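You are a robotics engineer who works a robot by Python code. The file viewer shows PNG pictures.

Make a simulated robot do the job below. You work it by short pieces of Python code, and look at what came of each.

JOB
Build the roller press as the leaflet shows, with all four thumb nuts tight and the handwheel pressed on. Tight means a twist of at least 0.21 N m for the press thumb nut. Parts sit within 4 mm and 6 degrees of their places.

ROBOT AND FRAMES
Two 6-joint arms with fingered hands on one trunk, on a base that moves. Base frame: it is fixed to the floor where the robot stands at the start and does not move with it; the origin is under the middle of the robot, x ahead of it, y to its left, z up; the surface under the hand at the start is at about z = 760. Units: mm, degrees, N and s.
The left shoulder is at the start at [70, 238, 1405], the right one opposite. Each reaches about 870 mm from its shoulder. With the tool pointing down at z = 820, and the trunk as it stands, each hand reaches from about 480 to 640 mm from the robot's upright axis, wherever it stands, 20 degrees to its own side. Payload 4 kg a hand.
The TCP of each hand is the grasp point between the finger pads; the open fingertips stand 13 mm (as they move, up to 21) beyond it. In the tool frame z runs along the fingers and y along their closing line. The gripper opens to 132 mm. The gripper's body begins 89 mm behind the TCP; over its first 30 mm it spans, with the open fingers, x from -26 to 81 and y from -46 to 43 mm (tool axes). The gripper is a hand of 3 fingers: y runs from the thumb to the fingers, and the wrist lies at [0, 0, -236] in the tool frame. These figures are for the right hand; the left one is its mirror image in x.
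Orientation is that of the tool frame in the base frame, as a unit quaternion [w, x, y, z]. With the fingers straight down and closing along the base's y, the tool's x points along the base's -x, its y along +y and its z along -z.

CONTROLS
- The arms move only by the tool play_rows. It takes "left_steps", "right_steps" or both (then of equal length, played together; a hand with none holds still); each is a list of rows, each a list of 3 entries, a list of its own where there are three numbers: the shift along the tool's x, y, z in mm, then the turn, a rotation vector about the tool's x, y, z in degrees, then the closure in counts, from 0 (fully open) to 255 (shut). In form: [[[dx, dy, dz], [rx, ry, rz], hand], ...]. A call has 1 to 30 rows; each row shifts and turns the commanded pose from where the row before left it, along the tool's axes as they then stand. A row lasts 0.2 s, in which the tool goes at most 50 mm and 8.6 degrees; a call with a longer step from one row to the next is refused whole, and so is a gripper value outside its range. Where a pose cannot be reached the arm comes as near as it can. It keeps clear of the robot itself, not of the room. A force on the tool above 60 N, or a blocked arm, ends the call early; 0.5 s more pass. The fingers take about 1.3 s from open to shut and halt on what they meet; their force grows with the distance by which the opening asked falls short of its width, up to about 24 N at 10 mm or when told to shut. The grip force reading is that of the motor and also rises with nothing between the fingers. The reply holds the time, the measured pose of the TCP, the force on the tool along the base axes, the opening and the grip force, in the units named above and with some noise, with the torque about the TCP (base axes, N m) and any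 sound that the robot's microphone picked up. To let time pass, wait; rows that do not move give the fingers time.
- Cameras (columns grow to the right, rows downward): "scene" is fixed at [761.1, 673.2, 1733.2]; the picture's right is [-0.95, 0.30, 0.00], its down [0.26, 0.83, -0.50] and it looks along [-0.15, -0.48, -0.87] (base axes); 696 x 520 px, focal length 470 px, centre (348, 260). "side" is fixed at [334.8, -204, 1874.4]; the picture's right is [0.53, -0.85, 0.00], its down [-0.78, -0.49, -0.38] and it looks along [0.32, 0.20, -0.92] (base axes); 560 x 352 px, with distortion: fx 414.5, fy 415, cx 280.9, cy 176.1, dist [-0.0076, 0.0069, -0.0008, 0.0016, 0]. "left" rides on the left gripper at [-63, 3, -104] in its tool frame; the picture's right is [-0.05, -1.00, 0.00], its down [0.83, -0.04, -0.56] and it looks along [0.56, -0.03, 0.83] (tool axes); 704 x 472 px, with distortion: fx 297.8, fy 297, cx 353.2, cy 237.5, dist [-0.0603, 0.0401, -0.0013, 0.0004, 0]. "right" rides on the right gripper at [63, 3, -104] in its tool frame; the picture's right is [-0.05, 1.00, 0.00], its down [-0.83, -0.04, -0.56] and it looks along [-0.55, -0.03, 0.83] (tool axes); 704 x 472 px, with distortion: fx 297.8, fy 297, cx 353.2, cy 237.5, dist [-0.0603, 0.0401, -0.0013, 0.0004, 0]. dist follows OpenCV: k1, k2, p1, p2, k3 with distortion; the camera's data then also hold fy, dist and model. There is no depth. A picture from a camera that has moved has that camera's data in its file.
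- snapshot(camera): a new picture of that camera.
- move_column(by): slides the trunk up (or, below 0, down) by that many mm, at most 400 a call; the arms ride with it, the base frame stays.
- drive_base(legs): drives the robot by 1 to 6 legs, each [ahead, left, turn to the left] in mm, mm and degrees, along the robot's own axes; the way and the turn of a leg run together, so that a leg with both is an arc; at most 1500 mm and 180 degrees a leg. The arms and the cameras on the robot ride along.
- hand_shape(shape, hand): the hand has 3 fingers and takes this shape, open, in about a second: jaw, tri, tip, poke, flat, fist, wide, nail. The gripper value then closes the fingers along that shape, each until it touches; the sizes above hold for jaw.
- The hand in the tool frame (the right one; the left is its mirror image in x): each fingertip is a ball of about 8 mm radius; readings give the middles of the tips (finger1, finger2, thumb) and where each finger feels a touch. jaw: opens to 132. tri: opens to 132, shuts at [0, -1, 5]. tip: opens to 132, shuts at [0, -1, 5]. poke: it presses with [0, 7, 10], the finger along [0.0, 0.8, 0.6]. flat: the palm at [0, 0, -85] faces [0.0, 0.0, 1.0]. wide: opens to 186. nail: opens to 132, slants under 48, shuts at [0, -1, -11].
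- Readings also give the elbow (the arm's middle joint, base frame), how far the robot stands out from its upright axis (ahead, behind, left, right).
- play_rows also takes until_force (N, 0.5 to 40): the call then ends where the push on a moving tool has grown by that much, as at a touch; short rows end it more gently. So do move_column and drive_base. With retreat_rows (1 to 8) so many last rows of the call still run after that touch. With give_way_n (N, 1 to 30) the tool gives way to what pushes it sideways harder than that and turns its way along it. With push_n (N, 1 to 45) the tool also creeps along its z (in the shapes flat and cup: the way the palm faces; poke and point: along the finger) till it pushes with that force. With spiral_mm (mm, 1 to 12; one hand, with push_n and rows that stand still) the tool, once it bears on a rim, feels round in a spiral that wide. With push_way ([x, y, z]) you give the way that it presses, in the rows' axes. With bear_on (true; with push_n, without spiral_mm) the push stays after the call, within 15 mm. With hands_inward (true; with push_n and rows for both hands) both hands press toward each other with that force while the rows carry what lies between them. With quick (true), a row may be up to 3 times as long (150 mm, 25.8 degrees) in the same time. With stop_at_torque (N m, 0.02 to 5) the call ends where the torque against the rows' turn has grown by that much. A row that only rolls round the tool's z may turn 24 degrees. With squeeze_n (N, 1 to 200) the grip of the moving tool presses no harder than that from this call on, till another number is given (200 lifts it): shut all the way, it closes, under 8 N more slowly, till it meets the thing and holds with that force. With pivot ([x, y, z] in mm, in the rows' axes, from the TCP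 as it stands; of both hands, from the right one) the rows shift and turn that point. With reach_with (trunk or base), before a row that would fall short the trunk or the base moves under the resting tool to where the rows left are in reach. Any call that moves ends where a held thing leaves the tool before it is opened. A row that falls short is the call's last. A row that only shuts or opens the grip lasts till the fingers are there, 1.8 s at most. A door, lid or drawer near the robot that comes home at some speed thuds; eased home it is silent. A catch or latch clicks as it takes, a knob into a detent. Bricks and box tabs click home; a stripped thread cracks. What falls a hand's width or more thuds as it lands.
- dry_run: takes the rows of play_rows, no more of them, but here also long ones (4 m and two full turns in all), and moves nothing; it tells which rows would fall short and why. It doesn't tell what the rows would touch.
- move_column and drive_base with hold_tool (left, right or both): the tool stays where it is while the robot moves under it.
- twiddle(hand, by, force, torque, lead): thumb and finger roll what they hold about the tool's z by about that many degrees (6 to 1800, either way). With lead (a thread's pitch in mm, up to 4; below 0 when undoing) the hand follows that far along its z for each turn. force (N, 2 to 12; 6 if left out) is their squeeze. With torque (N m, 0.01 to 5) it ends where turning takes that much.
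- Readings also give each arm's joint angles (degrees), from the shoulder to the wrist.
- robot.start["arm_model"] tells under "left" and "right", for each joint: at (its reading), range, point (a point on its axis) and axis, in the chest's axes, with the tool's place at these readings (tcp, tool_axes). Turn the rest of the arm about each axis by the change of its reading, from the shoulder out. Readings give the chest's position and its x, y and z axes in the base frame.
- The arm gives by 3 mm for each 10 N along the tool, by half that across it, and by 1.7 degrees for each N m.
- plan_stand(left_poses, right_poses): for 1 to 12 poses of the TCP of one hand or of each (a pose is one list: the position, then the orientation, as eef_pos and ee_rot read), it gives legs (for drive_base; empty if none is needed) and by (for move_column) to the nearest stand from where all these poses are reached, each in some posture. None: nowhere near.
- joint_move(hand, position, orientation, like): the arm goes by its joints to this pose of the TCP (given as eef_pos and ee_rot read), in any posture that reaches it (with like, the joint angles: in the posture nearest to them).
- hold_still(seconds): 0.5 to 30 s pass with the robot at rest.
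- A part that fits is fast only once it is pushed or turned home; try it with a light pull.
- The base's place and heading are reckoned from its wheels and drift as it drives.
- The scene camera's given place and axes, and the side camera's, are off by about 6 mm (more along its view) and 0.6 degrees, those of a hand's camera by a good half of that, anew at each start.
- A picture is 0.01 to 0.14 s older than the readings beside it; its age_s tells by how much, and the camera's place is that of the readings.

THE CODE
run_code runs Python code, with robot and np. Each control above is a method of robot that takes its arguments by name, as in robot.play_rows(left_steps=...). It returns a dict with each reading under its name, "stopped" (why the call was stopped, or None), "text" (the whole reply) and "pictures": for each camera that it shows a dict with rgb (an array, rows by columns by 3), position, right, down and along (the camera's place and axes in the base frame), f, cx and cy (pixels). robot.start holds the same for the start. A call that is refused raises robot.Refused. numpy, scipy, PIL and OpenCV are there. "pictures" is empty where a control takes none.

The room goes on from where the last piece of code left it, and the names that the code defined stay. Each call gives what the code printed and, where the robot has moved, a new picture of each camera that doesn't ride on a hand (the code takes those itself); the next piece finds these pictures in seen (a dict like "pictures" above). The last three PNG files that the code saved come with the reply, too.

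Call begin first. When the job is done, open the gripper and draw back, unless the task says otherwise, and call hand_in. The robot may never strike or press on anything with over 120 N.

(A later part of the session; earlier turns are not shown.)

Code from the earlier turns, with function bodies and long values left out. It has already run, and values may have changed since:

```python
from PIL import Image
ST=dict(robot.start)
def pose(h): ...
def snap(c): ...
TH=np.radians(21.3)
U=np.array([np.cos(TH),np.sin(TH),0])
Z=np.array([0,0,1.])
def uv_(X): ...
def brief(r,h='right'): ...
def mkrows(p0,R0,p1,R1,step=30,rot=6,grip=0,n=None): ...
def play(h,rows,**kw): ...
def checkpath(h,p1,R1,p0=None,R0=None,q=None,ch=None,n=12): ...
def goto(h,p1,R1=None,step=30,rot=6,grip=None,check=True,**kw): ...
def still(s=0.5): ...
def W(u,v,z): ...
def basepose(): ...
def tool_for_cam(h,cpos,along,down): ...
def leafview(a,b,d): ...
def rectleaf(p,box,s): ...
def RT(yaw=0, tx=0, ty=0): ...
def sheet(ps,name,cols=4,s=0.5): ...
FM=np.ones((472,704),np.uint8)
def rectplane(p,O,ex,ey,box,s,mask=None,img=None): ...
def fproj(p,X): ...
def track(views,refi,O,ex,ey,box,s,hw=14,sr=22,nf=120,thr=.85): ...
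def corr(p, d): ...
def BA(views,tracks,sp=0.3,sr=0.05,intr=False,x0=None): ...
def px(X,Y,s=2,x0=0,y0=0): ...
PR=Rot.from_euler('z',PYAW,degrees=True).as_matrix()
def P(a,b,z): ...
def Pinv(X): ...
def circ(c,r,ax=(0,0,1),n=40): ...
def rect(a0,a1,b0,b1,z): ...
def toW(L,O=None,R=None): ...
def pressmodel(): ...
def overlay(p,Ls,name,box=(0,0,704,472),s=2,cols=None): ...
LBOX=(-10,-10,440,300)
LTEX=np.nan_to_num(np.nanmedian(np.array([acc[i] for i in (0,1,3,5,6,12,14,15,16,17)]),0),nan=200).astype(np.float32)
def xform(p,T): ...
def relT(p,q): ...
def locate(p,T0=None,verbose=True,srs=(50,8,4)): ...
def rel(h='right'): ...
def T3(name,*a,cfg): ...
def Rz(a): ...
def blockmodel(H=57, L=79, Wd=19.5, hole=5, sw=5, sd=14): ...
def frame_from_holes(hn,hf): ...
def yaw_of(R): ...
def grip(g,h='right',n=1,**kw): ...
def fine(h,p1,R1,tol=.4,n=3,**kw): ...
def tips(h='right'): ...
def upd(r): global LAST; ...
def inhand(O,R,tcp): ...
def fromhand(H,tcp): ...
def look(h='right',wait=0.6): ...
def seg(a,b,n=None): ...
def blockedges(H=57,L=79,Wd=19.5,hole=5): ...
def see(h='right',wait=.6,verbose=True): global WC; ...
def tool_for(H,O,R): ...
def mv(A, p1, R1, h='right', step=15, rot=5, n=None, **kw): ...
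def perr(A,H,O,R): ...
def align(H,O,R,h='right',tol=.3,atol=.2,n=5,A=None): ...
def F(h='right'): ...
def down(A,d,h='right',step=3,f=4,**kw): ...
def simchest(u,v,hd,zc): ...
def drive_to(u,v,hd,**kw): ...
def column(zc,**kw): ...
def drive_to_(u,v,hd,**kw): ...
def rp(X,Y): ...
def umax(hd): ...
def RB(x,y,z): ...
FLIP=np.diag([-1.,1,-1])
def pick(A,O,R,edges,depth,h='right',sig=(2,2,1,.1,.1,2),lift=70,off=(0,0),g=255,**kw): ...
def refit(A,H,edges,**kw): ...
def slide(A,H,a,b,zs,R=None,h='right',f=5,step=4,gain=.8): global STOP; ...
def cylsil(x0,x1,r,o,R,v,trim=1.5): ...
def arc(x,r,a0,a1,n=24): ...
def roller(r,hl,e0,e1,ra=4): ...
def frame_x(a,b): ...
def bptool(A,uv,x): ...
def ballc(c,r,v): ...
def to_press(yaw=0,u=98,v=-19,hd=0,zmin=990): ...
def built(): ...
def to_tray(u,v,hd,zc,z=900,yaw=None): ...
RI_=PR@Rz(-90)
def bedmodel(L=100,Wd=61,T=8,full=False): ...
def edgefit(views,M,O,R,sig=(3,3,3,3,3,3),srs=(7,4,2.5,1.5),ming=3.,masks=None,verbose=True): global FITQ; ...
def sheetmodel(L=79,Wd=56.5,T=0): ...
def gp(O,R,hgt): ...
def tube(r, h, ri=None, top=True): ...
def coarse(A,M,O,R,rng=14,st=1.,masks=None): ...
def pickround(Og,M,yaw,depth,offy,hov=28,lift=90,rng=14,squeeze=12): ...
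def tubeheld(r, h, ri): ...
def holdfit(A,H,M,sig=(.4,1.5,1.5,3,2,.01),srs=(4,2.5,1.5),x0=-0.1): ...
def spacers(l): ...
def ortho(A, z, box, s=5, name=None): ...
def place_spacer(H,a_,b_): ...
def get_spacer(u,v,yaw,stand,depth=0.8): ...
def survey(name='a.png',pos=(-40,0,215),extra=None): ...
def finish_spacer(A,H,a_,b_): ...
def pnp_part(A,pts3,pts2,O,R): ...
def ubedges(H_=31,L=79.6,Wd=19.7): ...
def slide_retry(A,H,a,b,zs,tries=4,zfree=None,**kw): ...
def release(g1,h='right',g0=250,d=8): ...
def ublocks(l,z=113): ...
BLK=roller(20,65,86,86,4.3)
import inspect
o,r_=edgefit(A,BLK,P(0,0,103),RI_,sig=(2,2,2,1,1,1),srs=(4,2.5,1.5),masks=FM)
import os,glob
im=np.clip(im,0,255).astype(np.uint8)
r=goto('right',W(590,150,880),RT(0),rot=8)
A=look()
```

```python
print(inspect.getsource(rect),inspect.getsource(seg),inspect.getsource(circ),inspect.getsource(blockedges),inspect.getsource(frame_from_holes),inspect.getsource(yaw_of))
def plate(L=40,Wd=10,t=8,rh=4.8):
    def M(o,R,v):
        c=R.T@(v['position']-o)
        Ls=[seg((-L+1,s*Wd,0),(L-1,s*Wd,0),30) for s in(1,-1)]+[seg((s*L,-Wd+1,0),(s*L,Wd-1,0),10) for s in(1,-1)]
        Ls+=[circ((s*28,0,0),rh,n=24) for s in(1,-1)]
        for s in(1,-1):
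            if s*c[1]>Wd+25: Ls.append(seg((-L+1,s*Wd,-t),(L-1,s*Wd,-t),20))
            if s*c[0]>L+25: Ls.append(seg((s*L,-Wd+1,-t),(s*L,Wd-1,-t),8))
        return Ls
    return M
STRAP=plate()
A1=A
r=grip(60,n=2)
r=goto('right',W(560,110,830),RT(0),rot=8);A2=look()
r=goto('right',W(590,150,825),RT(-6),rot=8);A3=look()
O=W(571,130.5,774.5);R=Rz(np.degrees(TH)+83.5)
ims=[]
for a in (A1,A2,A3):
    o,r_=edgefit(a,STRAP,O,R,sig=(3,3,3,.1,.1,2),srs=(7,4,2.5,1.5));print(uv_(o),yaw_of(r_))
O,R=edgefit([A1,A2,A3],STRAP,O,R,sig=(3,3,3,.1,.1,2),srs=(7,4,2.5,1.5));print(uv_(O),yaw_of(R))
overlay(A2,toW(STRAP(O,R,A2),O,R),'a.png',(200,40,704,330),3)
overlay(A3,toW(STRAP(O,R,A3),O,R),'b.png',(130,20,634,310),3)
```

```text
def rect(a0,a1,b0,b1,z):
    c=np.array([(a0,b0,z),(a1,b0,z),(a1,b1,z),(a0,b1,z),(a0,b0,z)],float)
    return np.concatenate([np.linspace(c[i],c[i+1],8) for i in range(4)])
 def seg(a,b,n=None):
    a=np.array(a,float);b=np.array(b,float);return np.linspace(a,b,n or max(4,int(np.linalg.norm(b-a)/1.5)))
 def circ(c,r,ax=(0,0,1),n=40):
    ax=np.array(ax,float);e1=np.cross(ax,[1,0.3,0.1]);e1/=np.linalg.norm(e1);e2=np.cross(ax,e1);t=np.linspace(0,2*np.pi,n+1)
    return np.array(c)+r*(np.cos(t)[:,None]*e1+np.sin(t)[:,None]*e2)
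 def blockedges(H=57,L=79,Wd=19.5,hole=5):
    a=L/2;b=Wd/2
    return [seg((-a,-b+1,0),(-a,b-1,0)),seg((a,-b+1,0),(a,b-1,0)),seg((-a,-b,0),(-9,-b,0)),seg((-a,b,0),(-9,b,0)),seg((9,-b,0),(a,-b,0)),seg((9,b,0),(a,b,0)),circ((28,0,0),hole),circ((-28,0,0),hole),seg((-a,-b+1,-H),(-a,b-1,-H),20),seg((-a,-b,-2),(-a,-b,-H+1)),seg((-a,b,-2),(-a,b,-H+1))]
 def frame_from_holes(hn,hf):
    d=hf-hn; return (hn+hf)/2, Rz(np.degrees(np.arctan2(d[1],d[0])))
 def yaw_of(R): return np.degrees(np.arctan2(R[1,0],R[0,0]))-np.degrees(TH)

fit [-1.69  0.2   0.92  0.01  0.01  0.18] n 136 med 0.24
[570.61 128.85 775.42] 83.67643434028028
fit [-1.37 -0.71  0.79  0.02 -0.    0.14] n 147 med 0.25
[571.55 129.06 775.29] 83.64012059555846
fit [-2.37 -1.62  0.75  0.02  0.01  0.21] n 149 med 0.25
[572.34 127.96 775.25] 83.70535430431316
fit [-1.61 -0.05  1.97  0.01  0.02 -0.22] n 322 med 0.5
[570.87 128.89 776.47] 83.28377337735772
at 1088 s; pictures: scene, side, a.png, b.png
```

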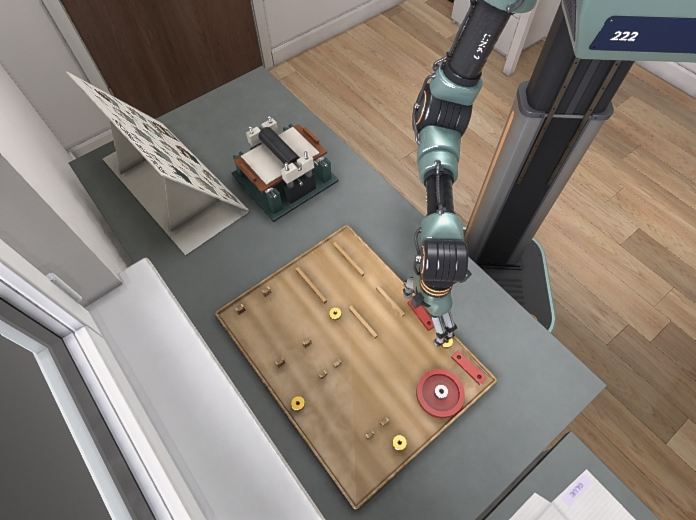

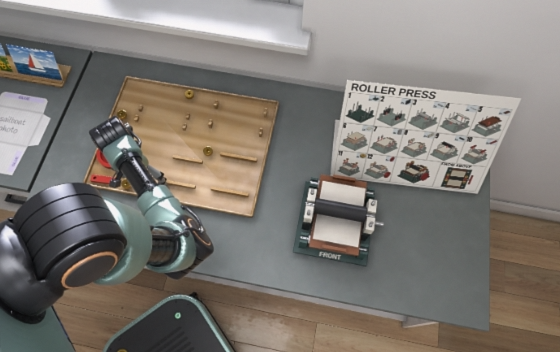

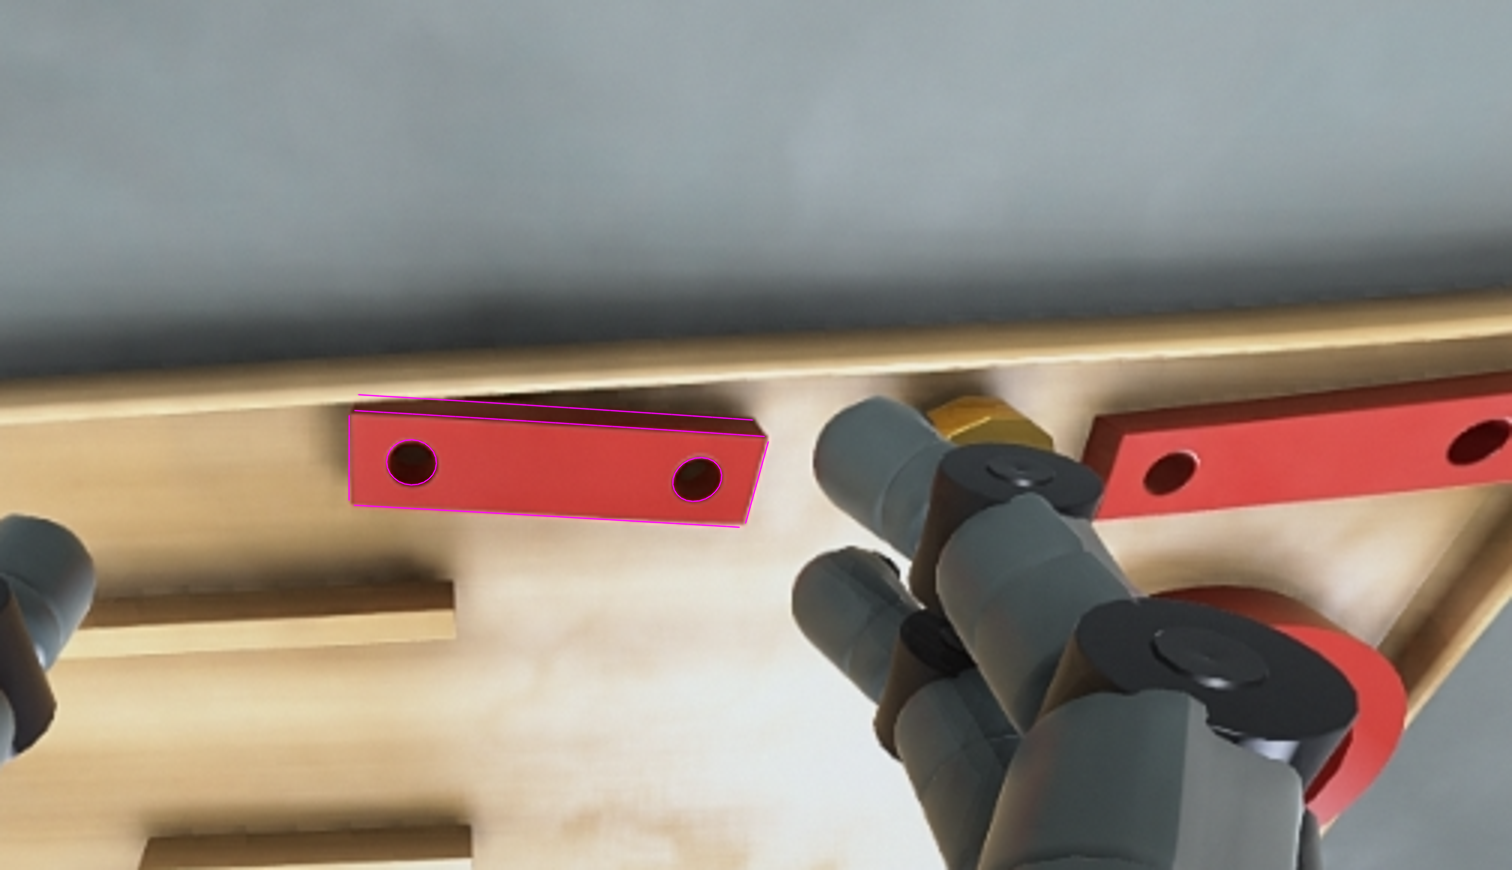

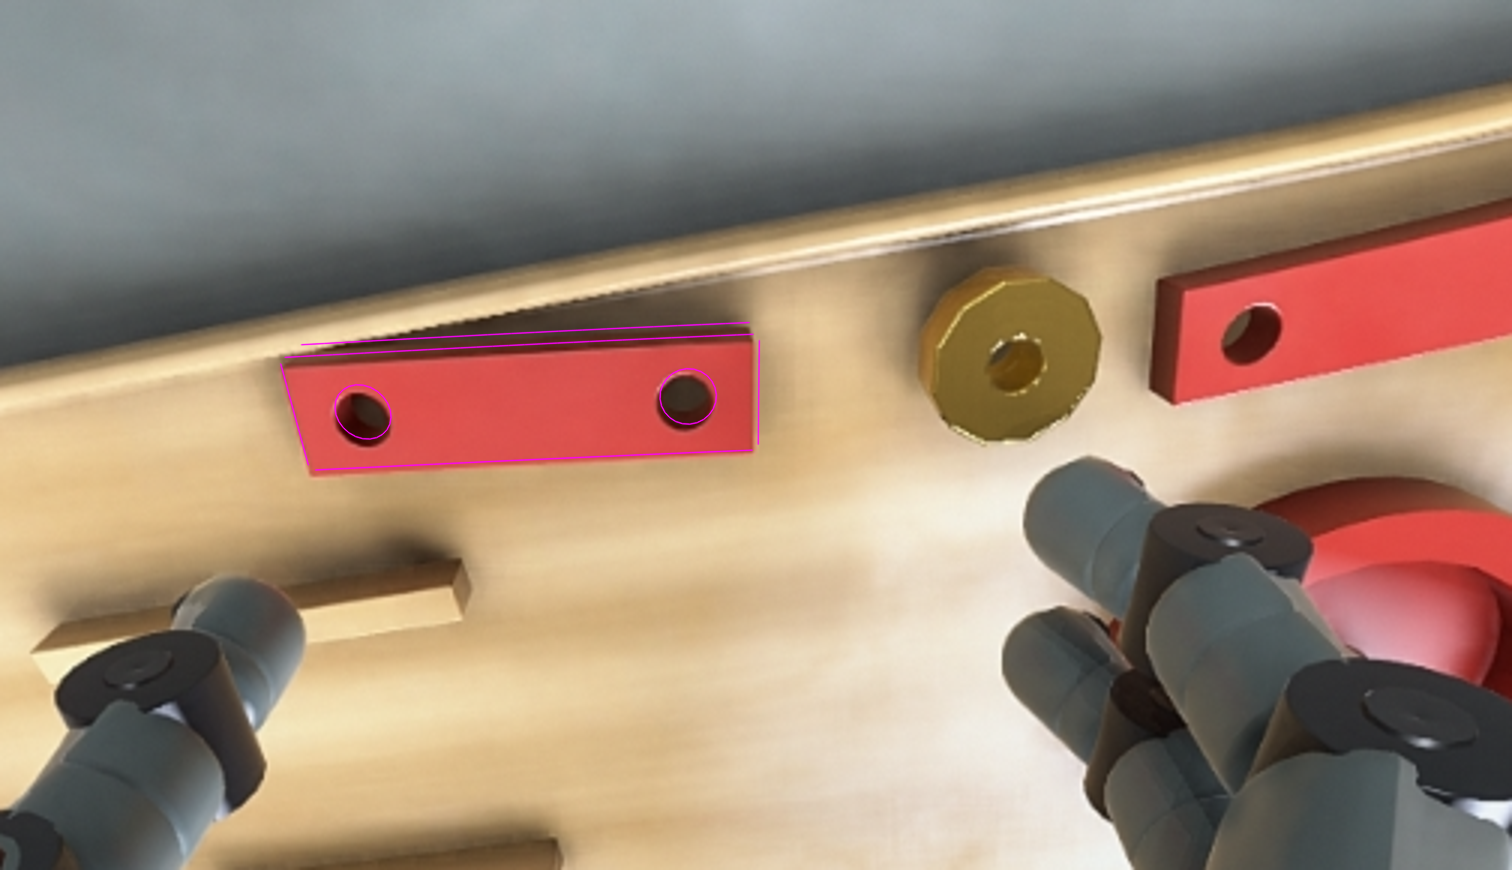

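```python
O,R=edgefit(A3,STRAP,O,R,sig=(3,3,3,.1,.1,2),srs=(7,4,2.5,1.5))
r=grip(84,n=2);tips()
Rg=R@Rz(-90)@FLIP
r=mv(A3,O+Z*22,Rg,step=8);A=look();O,R=edgefit(A,STRAP,O,R,sig=(3,3,1,.1,.1,2),srs=(7,4,2.5,1.5));Rg=R@Rz(-90)@FLIP
print(uv_(O),uv_(A['tcp'][0]))
r=mv(A,O+Z*13+U*.7,Rg,step=4,until_force=3);brief(r);A=look();O,R=edgefit(A,STRAP,O,R,sig=(3,3,1,.1,.1,2),srs=(4,2.5,1.5));Rg=R@Rz(-90)@FLIP
print(uv_(O),uv_(A['tcp'][0]),inhand(O,R,A['tcp'])[0]);tips()
overlay(A,toW(STRAP(O,R,A),O,R),'a.png',(130,80,634,370),3);
```

```text
fit [-0.75 -1.56 -1.19  0.02  0.01  0.42] n 149 med 0.25
86.3 0.1 [[11.3, 50.6, 5.9], [-12.1, 50.5, 5.3], [0.8, -52.8, 4.5]] {}
fit [ 0.35  0.66 -0.77  0.02  0.   -0.  ] n 143 med 0.27
[571.71 128.38 774.5 ] [572.76 128.63 796.84]
t=1092.7 stop=None p=[487.7 328.5 787.7] uvz=[573.71 128.9  787.7 ] F=[0.5, 0.2, -0.8] T=[-0.01, -0.02, -0.03] w=86.4 g=0.1
fit [0.72 0.16 1.1  0.02 0.   0.  ] n 144 med 0.29
[571.63 129.12 775.59] [572.   129.9  788.69] [ 0.32 -0.86 13.09]
86.4 0.1 [[11.7, 52.0, 5.0], [-12.0, 52.5, 4.5], [0.8, -52.8, 4.5]] {}
at 1093 s; pictures: scene, side, a.png
```

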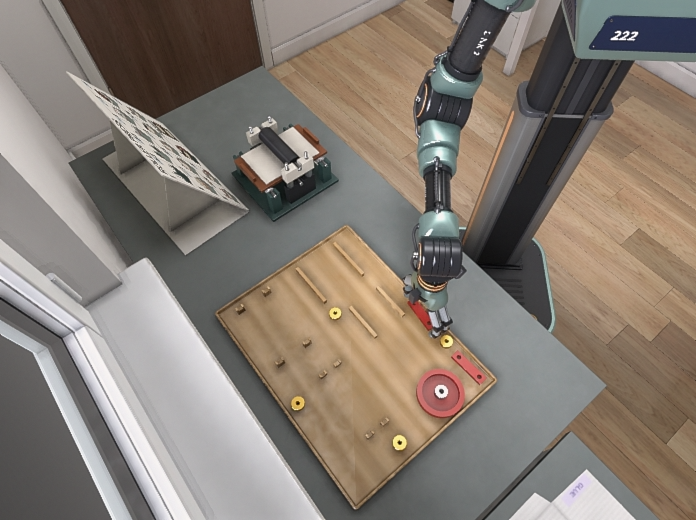

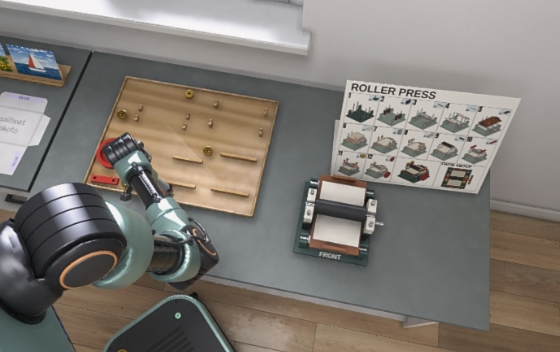

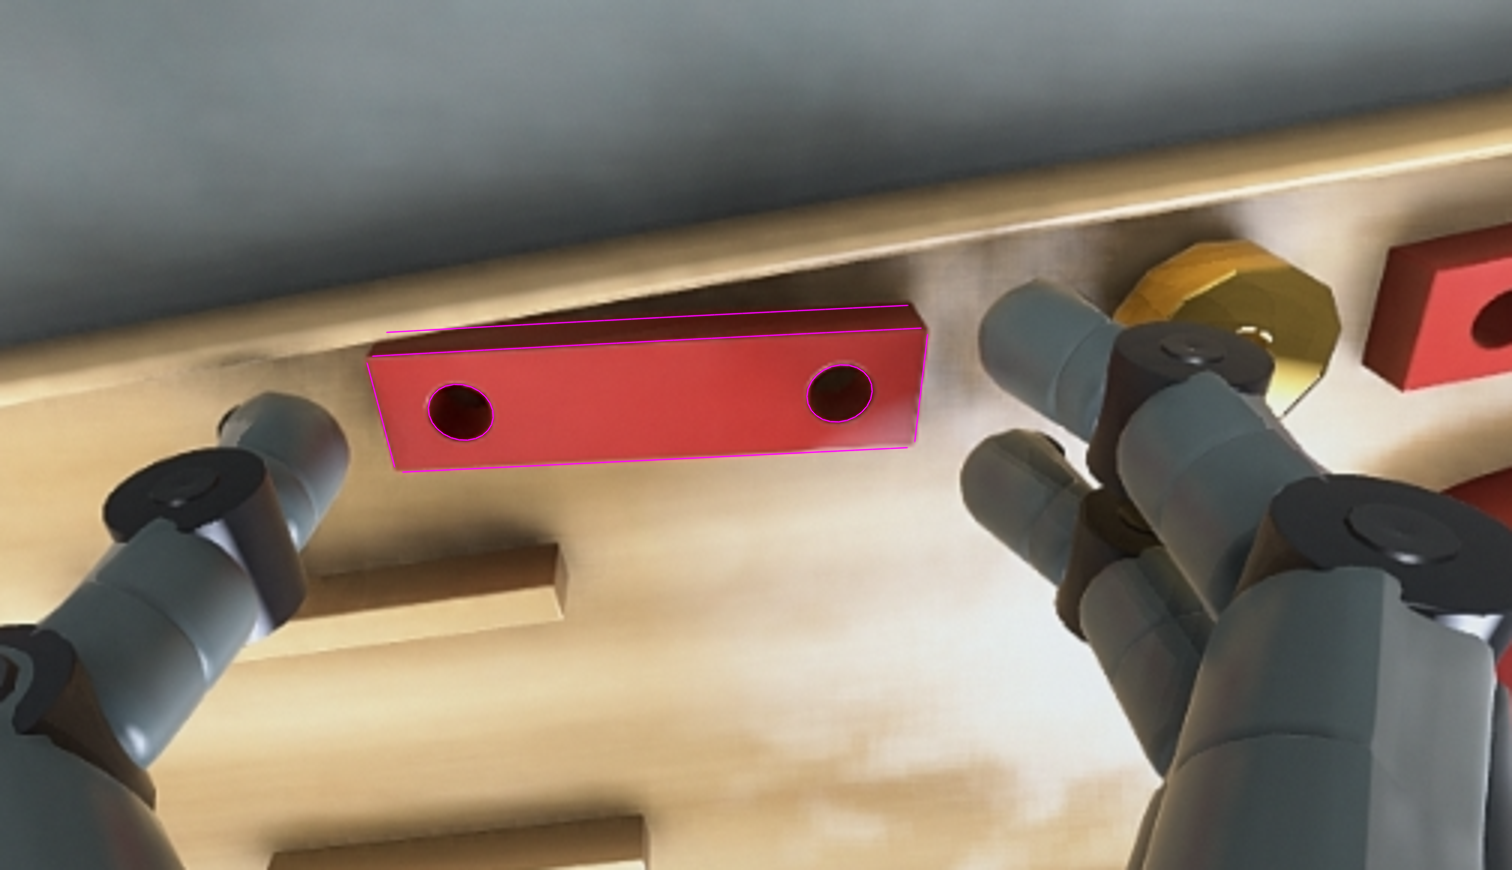

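```python
r=mv(A,O+Z*3.5+U*.4,Rg,step=1.2,until_force=2.5);brief(r);A=look()
O,R=edgefit(A,STRAP,O,R,sig=(3,3,1,.1,.1,2),srs=(4,2.5,1.5))
print(inhand(O,R,A['tcp'])[0],F());tips()
overlay(A,toW(STRAP(O,R,A),O,R),'a.png',(130,80,634,370),3);
```

```text
t=1095.8 stop=stopped in row 9 (right hand): the force on the tool changed by as much as was asked; the commanded pose now lies on the row's line, as far along as the tool got p=[486.4 328.7 780.1] uvz=[572.58 129.56 780.1 ] F=[-0.1, 0.5, -0.5] T=[0.01, 0.03, 0.0] w=86.4 g=0.1
fit [-1.07  0.66 -0.19  0.02  0.   -0.02] n 139 med 0.31
[ 0.22 -0.18  4.95] [-0.    0.04 -0.19]
86.4 0.1 [[11.7, 52.0, 5.0], [-12.0, 52.5, 4.5], [0.8, -52.8, 4.5]] {}
at 1096 s; pictures: scene, side, a.png
```

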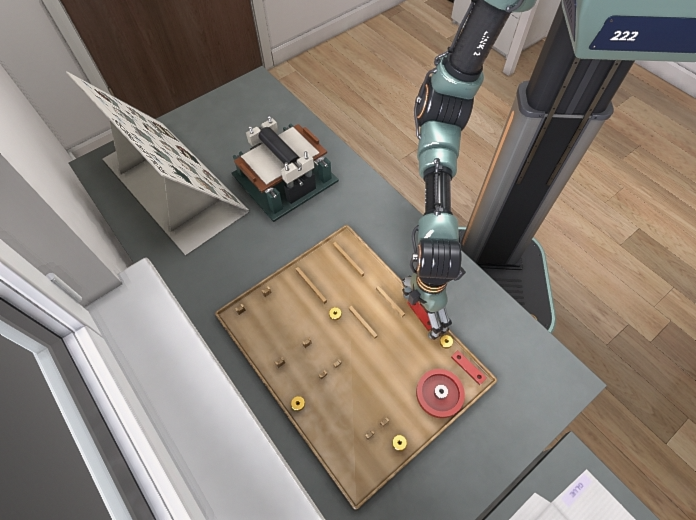

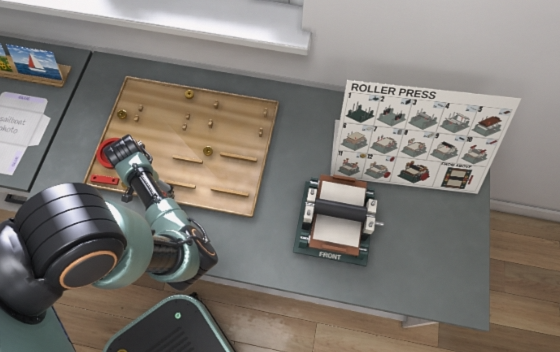

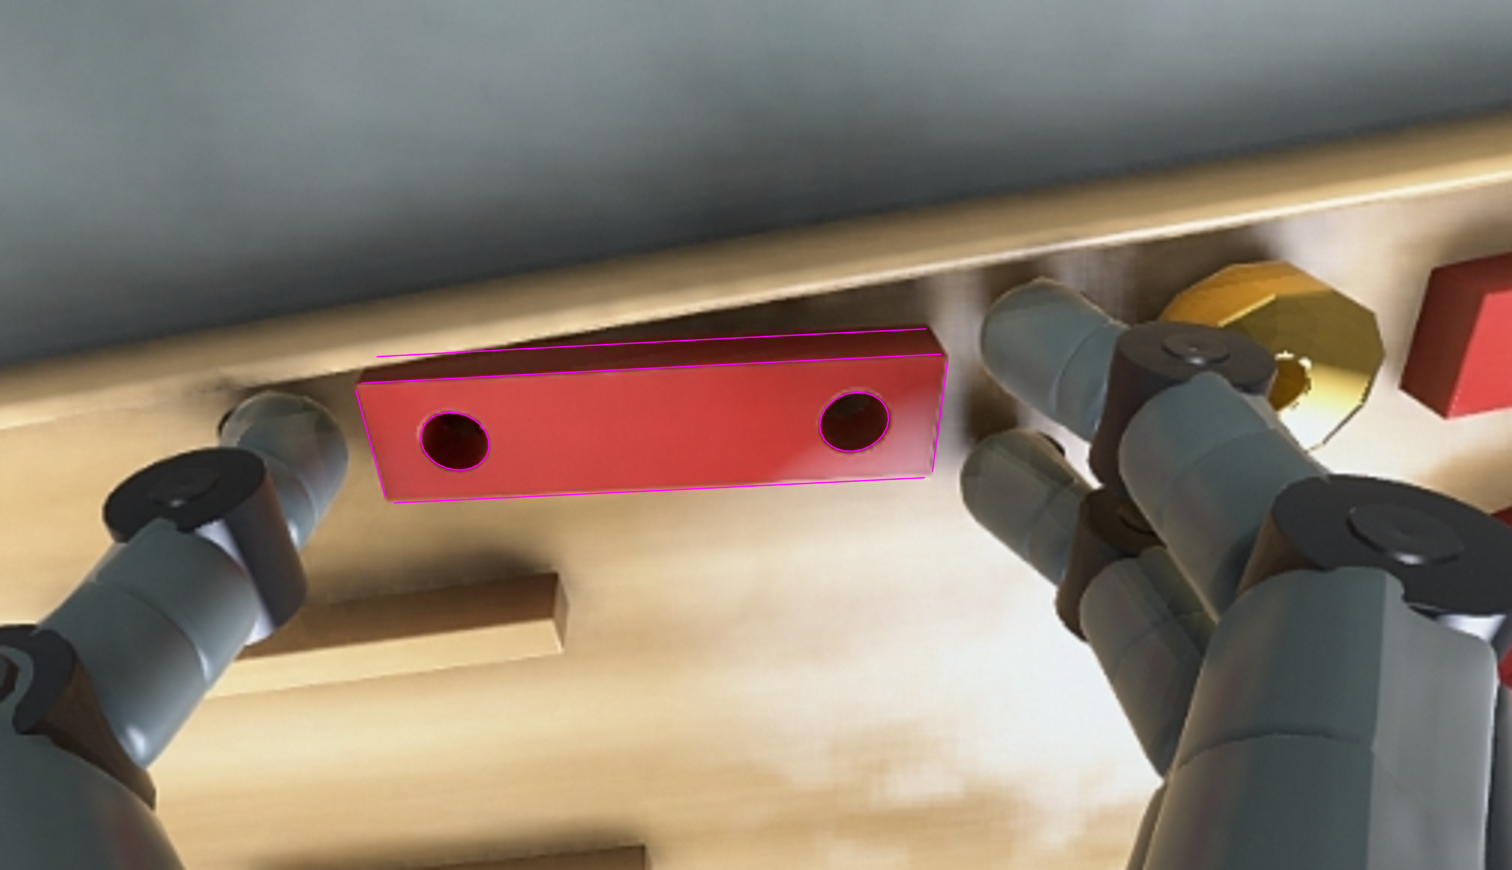

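```python
r=grip(255,n=3,squeeze_n=10);tips();A=look();O,R=edgefit(A,STRAP,O,R,sig=(3,3,1,1,1,2),srs=(4,2.5,1.5));H=inhand(O,R,A['tcp']);print(H[0],F())
p,Rt=A['tcp'];r=mv(A,p+Z*4+U*1.5,Rt,step=2);A=look();tips();print(F())
def refit2(A,H,M,**kw):
    o,r_=edgefit(A,M,*fromhand(H,A['tcp']),**kw);H=inhand(o,r_,A['tcp'])
    print('  H',H[0],'axes',H[1][:,0].round(3),H[1][:,2].round(3));return H
H=refit2(A,H,STRAP,sig=(2,2,2,3,3,2),srs=(4,2.5,1.5))
o,r_=fromhand(H,A['tcp']);overlay(A,toW(STRAP(o,r_,A),o,r_),'a.png',(130,80,634,370),3);
```

```text
74.3 10.1 [[12.5, 44.4, 5.3], [-12.0, 43.3, 4.9], [0.0, -47.9, 3.4]] {'right_touch': [[11.0, 38.2, 4.8], [-8.0, 39.0, 5.5], [-0.3, -41.1, 4.3]]}
fit [-0.67  0.22 -0.14  1.24  0.14  0.61] n 132 med 0.29
[ 0.51 -0.72  4.99] [-0.17  0.17 -0.07]
74.3 10.1 [[12.5, 44.4, 5.3], [-12.0, 43.3, 4.9], [0.0, -47.9, 3.4]] {'right_touch': [[11.3, 39.6, 4.7], [-8.1, 39.0, 5.6], [-0.4, -40.9, 3.3]]}
[ 0.33 -0.23 -0.65]
fit [ 0.07  0.16  0.19  1.42  0.55 -0.34] n 135 med 0.27
  H [ 0.67 -0.65  4.8 ] axes [0.   1.   0.02] [-0.05  0.02 -1.  ]
at 1100 s; pictures: scene, side, a.png
```

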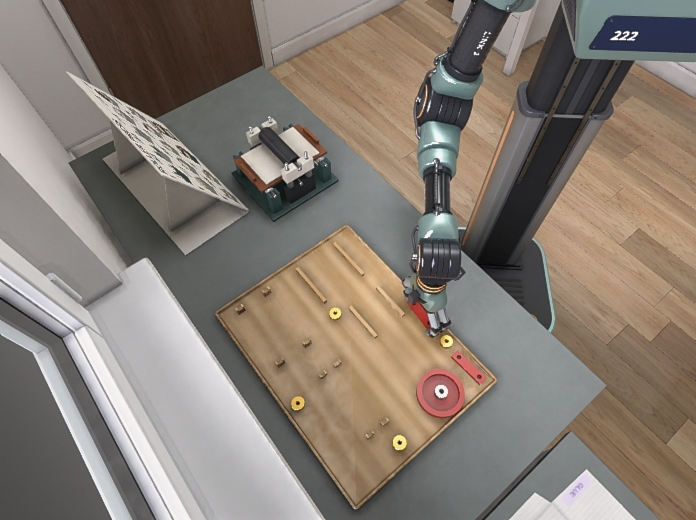

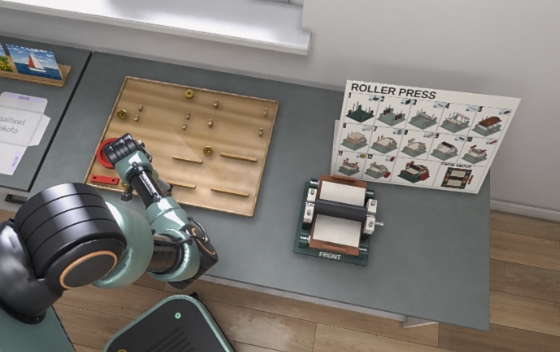

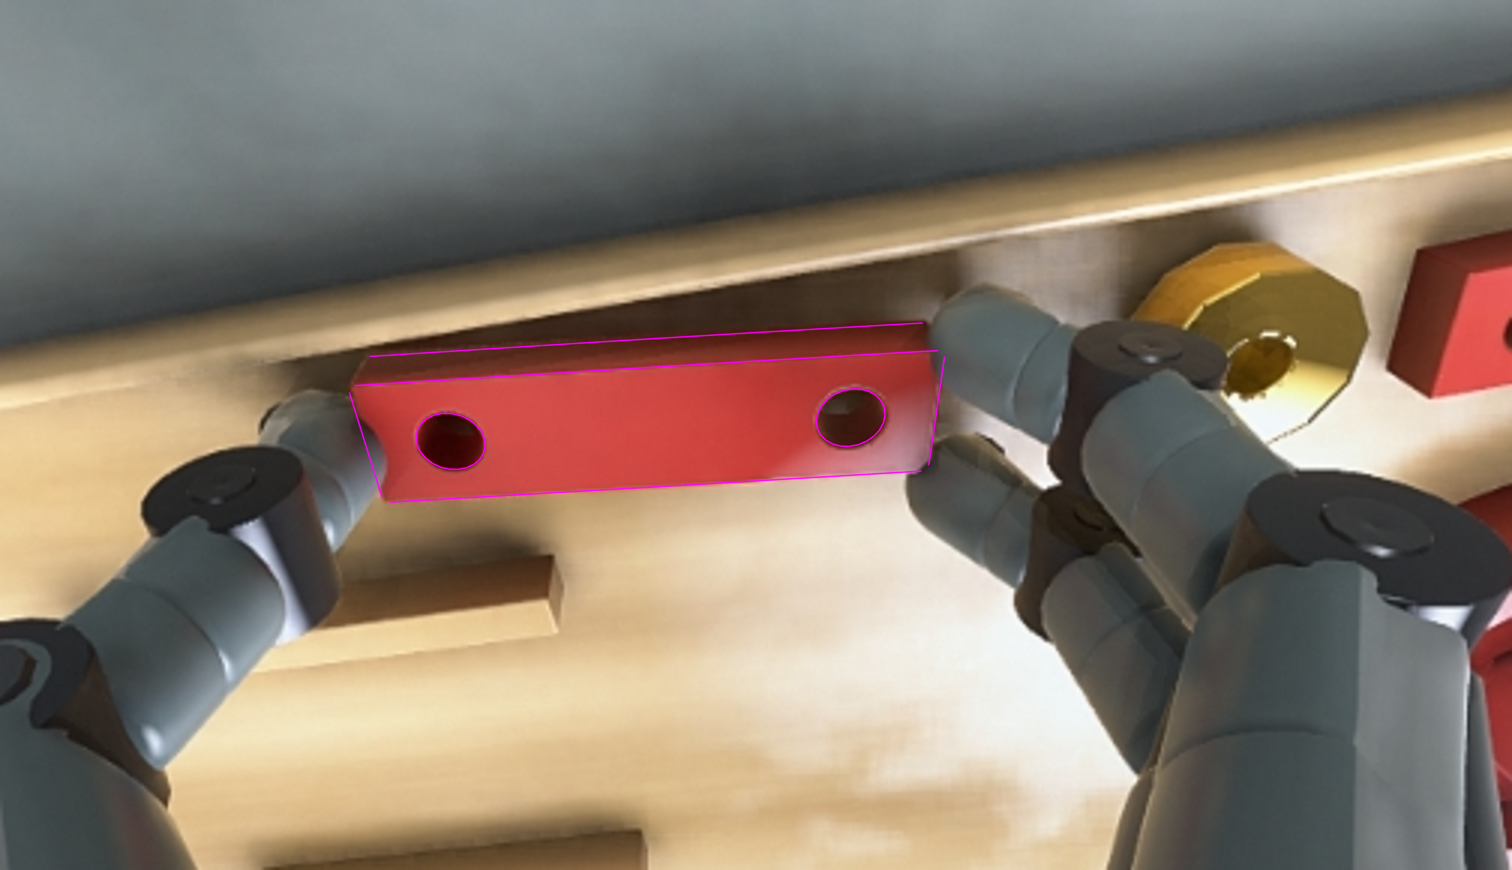

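```python
A0=A
r=mv(A,A['tcp'][0]+Z*6+U*3,A['tcp'][1],step=3)
for i in range(3):
    still(3);A=look();tips();H=refit2(A,H,STRAP,sig=(2,2,2,3,3,2),srs=(4,2.5,1.5))
o,r_=fromhand(H,A['tcp']);overlay(A,toW(STRAP(o,r_,A),o,r_),'a.png',(200,150,500,290),5);
```

```text
74.3 9.7 [[12.5, 44.4, 5.3], [-12.0, 43.3, 4.9], [0.0, -47.9, 3.4]] {'right_touch': [[10.5, 38.5, 5.1], [-8.2, 38.9, 4.9], [0.2, -41.1, 3.2]]}
fit [-0.07 -0.01 -0.   -0.3  -0.61  0.6 ] n 138 med 0.32
  H [ 0.66 -0.72  4.81] axes [0.01 1.   0.01] [-0.05  0.01 -1.  ]
74.3 9.7 [[12.5, 44.4, 5.3], [-12.0, 43.3, 4.9], [0.0, -47.9, 3.4]] {'right_touch': [[11.0, 39.3, 5.2], [-8.1, 38.7, 5.3], [-0.6, -41.4, 3.6]]}
fit [-0.05  0.01  0.05 -0.14 -0.25  0.14] n 134 med 0.3
  H [ 0.66 -0.77  4.75] axes [0.01 1.   0.  ] [-0.04  0.   -1.  ]
74.3 9.9 [[12.5, 44.4, 5.3], [-12.0, 43.3, 4.9], [0.0, -47.9, 3.4]] {'right_touch': [[12.0, 39.4, 4.8], [-7.8, 39.1, 4.6], [-0.3, -41.1, 3.6]]}
fit [-0.02  0.01  0.01  0.   -0.16  0.13] n 134 med 0.3
  H [ 0.68 -0.78  4.74] axes [ 0.02  1.   -0.  ] [-0.04 -0.   -1.  ]
at 1112 s; pictures: scene, side, a.png
```

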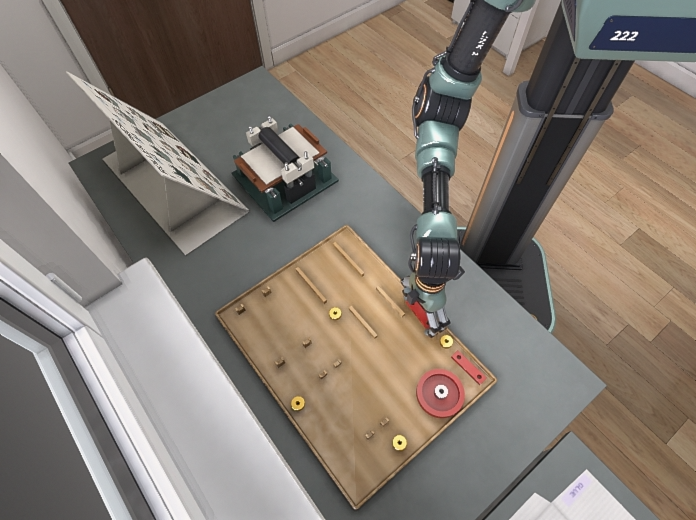

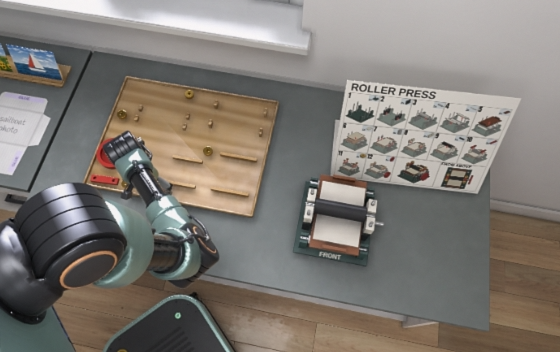

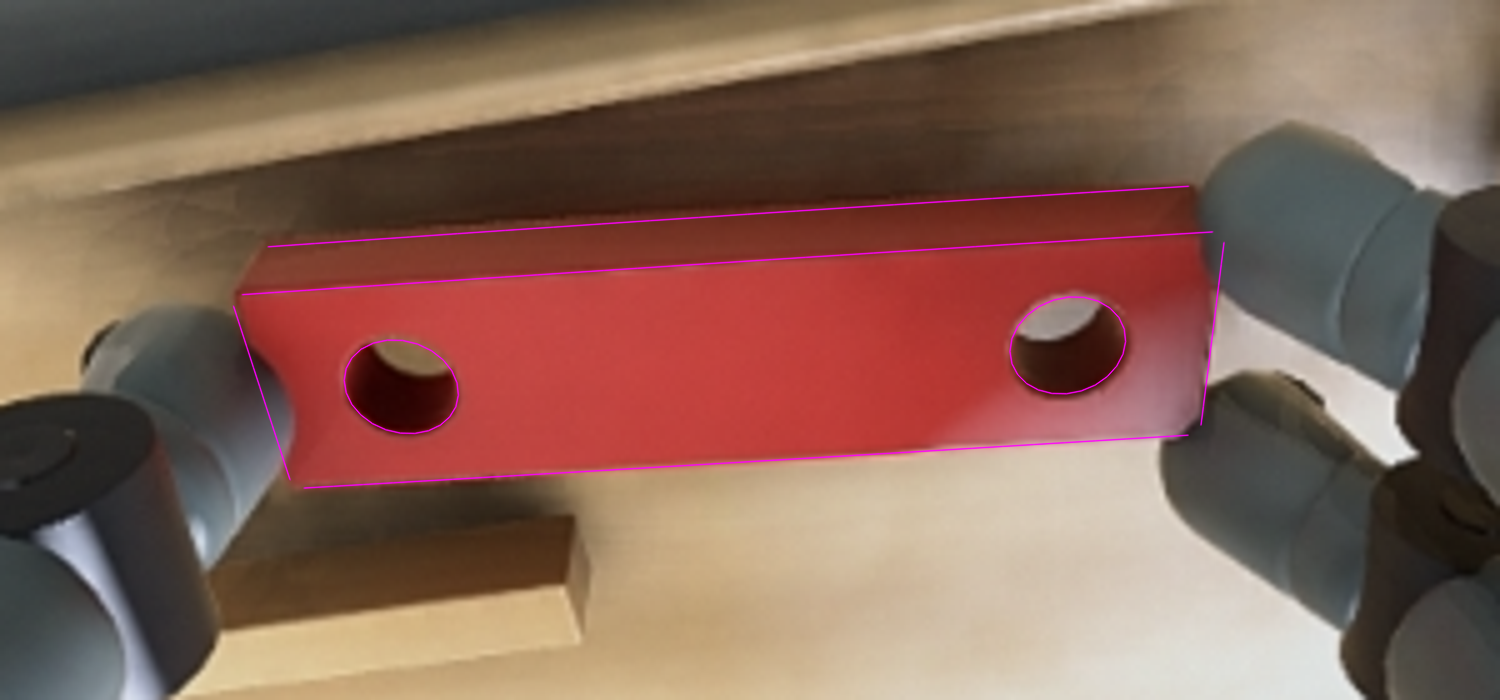

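```python
def levelH(H):
    # keep the long axis, take the roll about it as zero
    x=H[1][:,0].copy();z=np.array([0,0,-1.]);y=np.cross(z,x);y/=np.linalg.norm(y);return H[0],np.c_[x,y,np.cross(x,y)]
H=refit2(A,levelH(H),STRAP,sig=(2,2,2,.3,1,2),srs=(4,2.5,1.5))
p,Rt=pose('right');r=goto('right',p+Z*120,Rt,step=20)
to_press(yaw=-90)
column(1450);tips()
r=goto('right',*tool_for(H,P(0,-77,175),PR),step=20);A=see();H=refit2(A,H,STRAP,sig=(2,2,2,.3,1,2),srs=(4,2.5,1.5));print(perr(A,H,P(0,-77,175),PR))
def studs(z0=114,z1=136): return [circ(P(a,b,z),4,n=20) for a in(28,-28) for b in(77,-77) for z in(z0,z1)]
o,r_=fromhand(H,A['tcp']);overlay(A,toW(STRAP(o,r_,A),o,r_)+studs(),'a.png',(0,0,704,472),2);print(ST['right_joint angles'])
```

```text
fit [-0.13 -0.23 -0.48  0.17 -0.13  0.27] n 131 med 0.41
  H [ 0.44 -0.91  5.22] axes [ 0.02  1.   -0.01] [-0.   -0.01 -1.  ]
base [ 93.4  -11.51   0.  ] -0.6 None
t=1121.2 stop=None p=[ 681.6 -175.7  992.8] uvz=[ 571.22 -411.29  992.8 ] F=[0.7, 0.4, 0.0] T=[0.03, 0.01, 0.01] w=74.2 g=9.8
   right_touch [[11.1, 38.7, 4.6], [-8.2, 39.2, 5.4], [0.0, -41.0, 3.9]]
[12.6, 25.0, 0.0, 88.7, 25.1, -101.3, -0.3]
74.2 9.9 [[12.5, 44.4, 5.3], [-12.0, 43.3, 4.9], [0.8, -46.5, 3.9]] {'right_touch': [[11.3, 40.0, 4.3], [-7.7, 38.5, 4.8], [-0.5, -41.0, 3.6]]}
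locate n 37 med 0.04 shift at tcp [ 3.47  4.06 -0.79] rot [-0.04 -0.07  0.54]
fit [ 0.41  0.27  0.38  0.16  0.15 -0.28] n 138 med 0.26
  H [ 0.72 -0.5   4.84] axes [ 0.02  1.   -0.  ] [-0.01 -0.   -1.  ]
(array([3.9 , 3.72, 2.3 ]), array([-0.09,  0.02, -0.21]))
[16.8, 29.4, 0.0, 76.8, 27.7, -95.2, -5.8]
at 1124 s; pictures: scene, side, a.png
```

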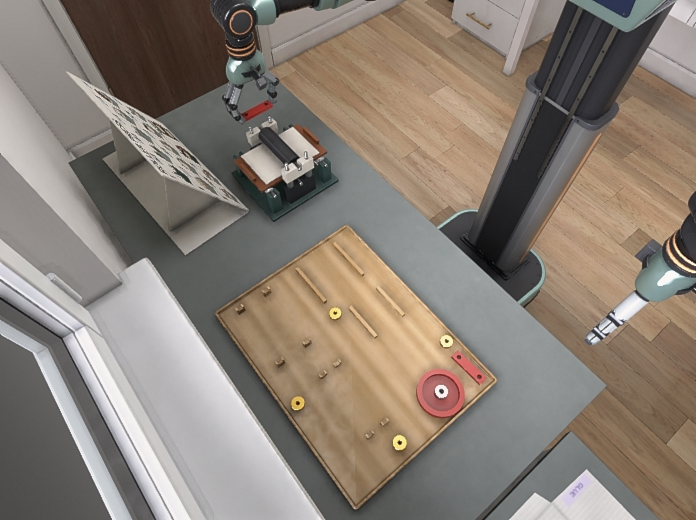

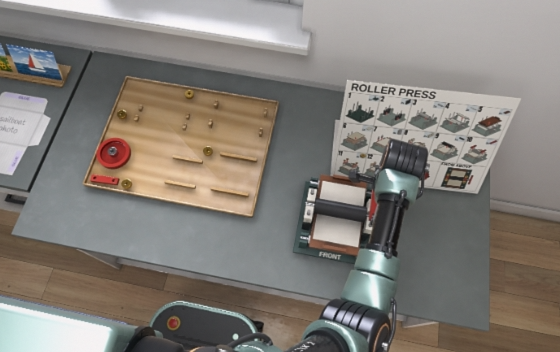

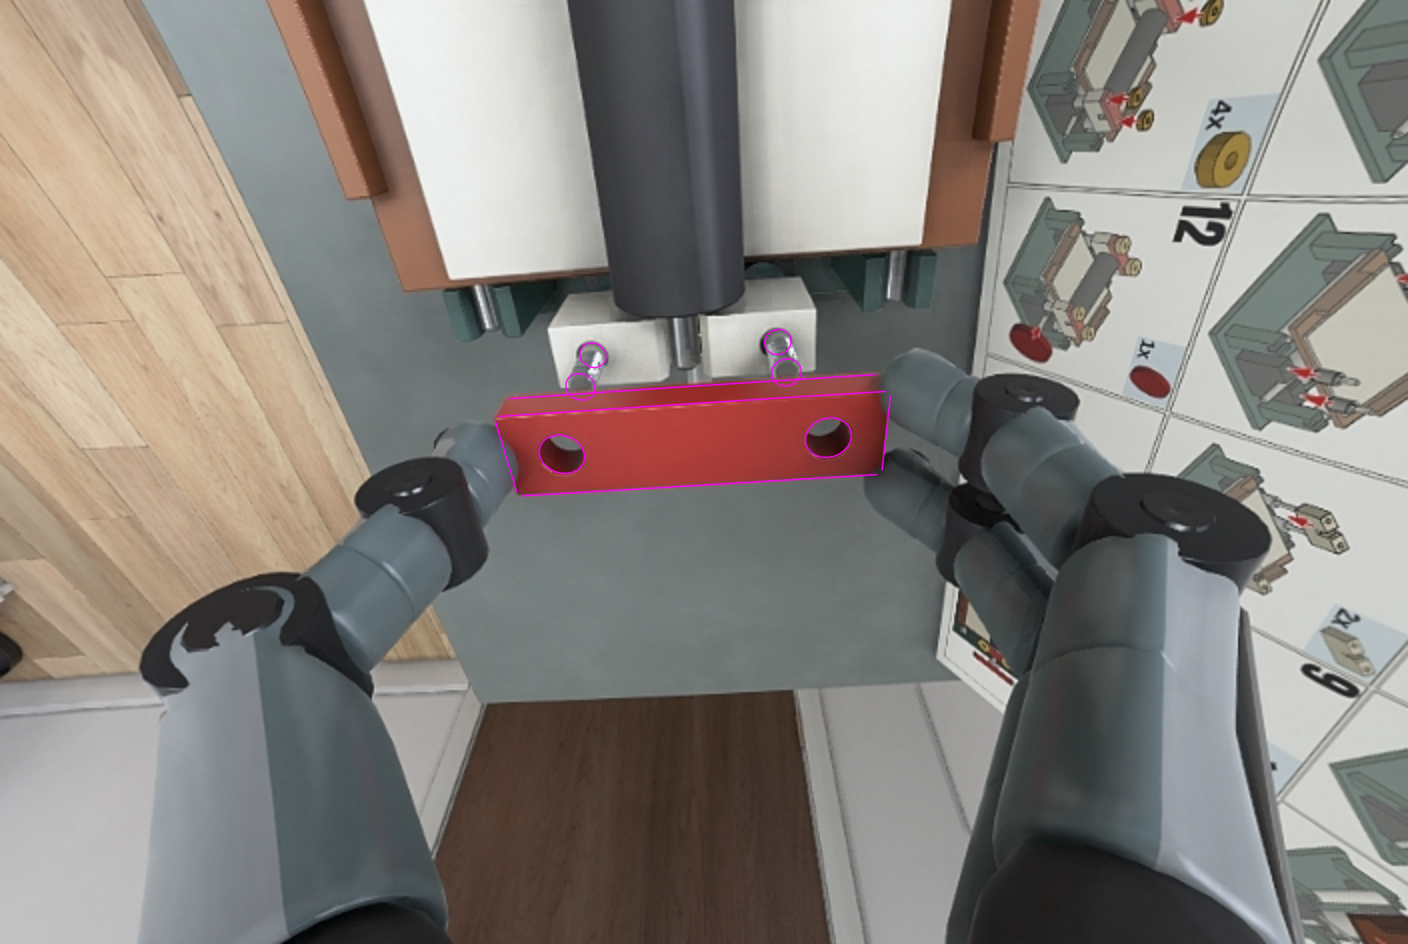

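```python
A=align(H,P(0,-77,151),PR,A=A,n=5,tol=.4,atol=.3)
H=refit2(A,H,STRAP,sig=(2,2,2,.3,1,2),srs=(4,2.5,1.5))
A=slide(A,H,0,-77,[146,141,137],f=2.5,step=1.5)
o,r_=fromhand(H,A['tcp']);overlay(A,toW(STRAP(o,r_,A),o,r_)+studs(),'a.png',(200,130,500,290),5);tips()
```

```text
err [ 3.9   3.72 26.3 ] [-0.09  0.02 -0.21]
  err [-0.5   0.24 -1.03] [-0.1   0.07  0.3 ]
  err [0.68 0.55 0.15] [ 0.25 -0.18 -0.21]
  err [-0.43 -0.31  0.15] [-0.14  0.18  0.3 ]
  err [-0.7  -0.16  0.12] [ 0.24 -0.08 -0.19]
fit [ 0.04  0.07  0.08  0.15  0.15 -0.1 ] n 136 med 0.26
  H [ 0.79 -0.46  4.75] axes [0.01 1.   0.  ] [-0.01  0.   -1.  ]
z 146  F [ 0.22  0.01 -0.51] err [ 0.34 -0.24 -0.35] [-0.15 -0.05 -0.03]
z 141  F [ 0.17  0.13 -0.17] err [ 0.59  0.46 -0.28] [-0.15 -0.07 -0.03]
z 137  F [ 0.04  0.03 -0.34] err [-0.53  0.15  0.51] [ 0.16  0.38 -0.04]
74.2 10.0 [[12.5, 44.4, 5.3], [-12.0, 43.3, 4.9], [0.8, -46.5, 3.9]] {'right_touch': [[11.4, 39.1, 4.5], [-7.8, 38.6, 4.6], [0.2, -41.1, 4.1]]}
at 1134 s; pictures: scene, side, a.png
```

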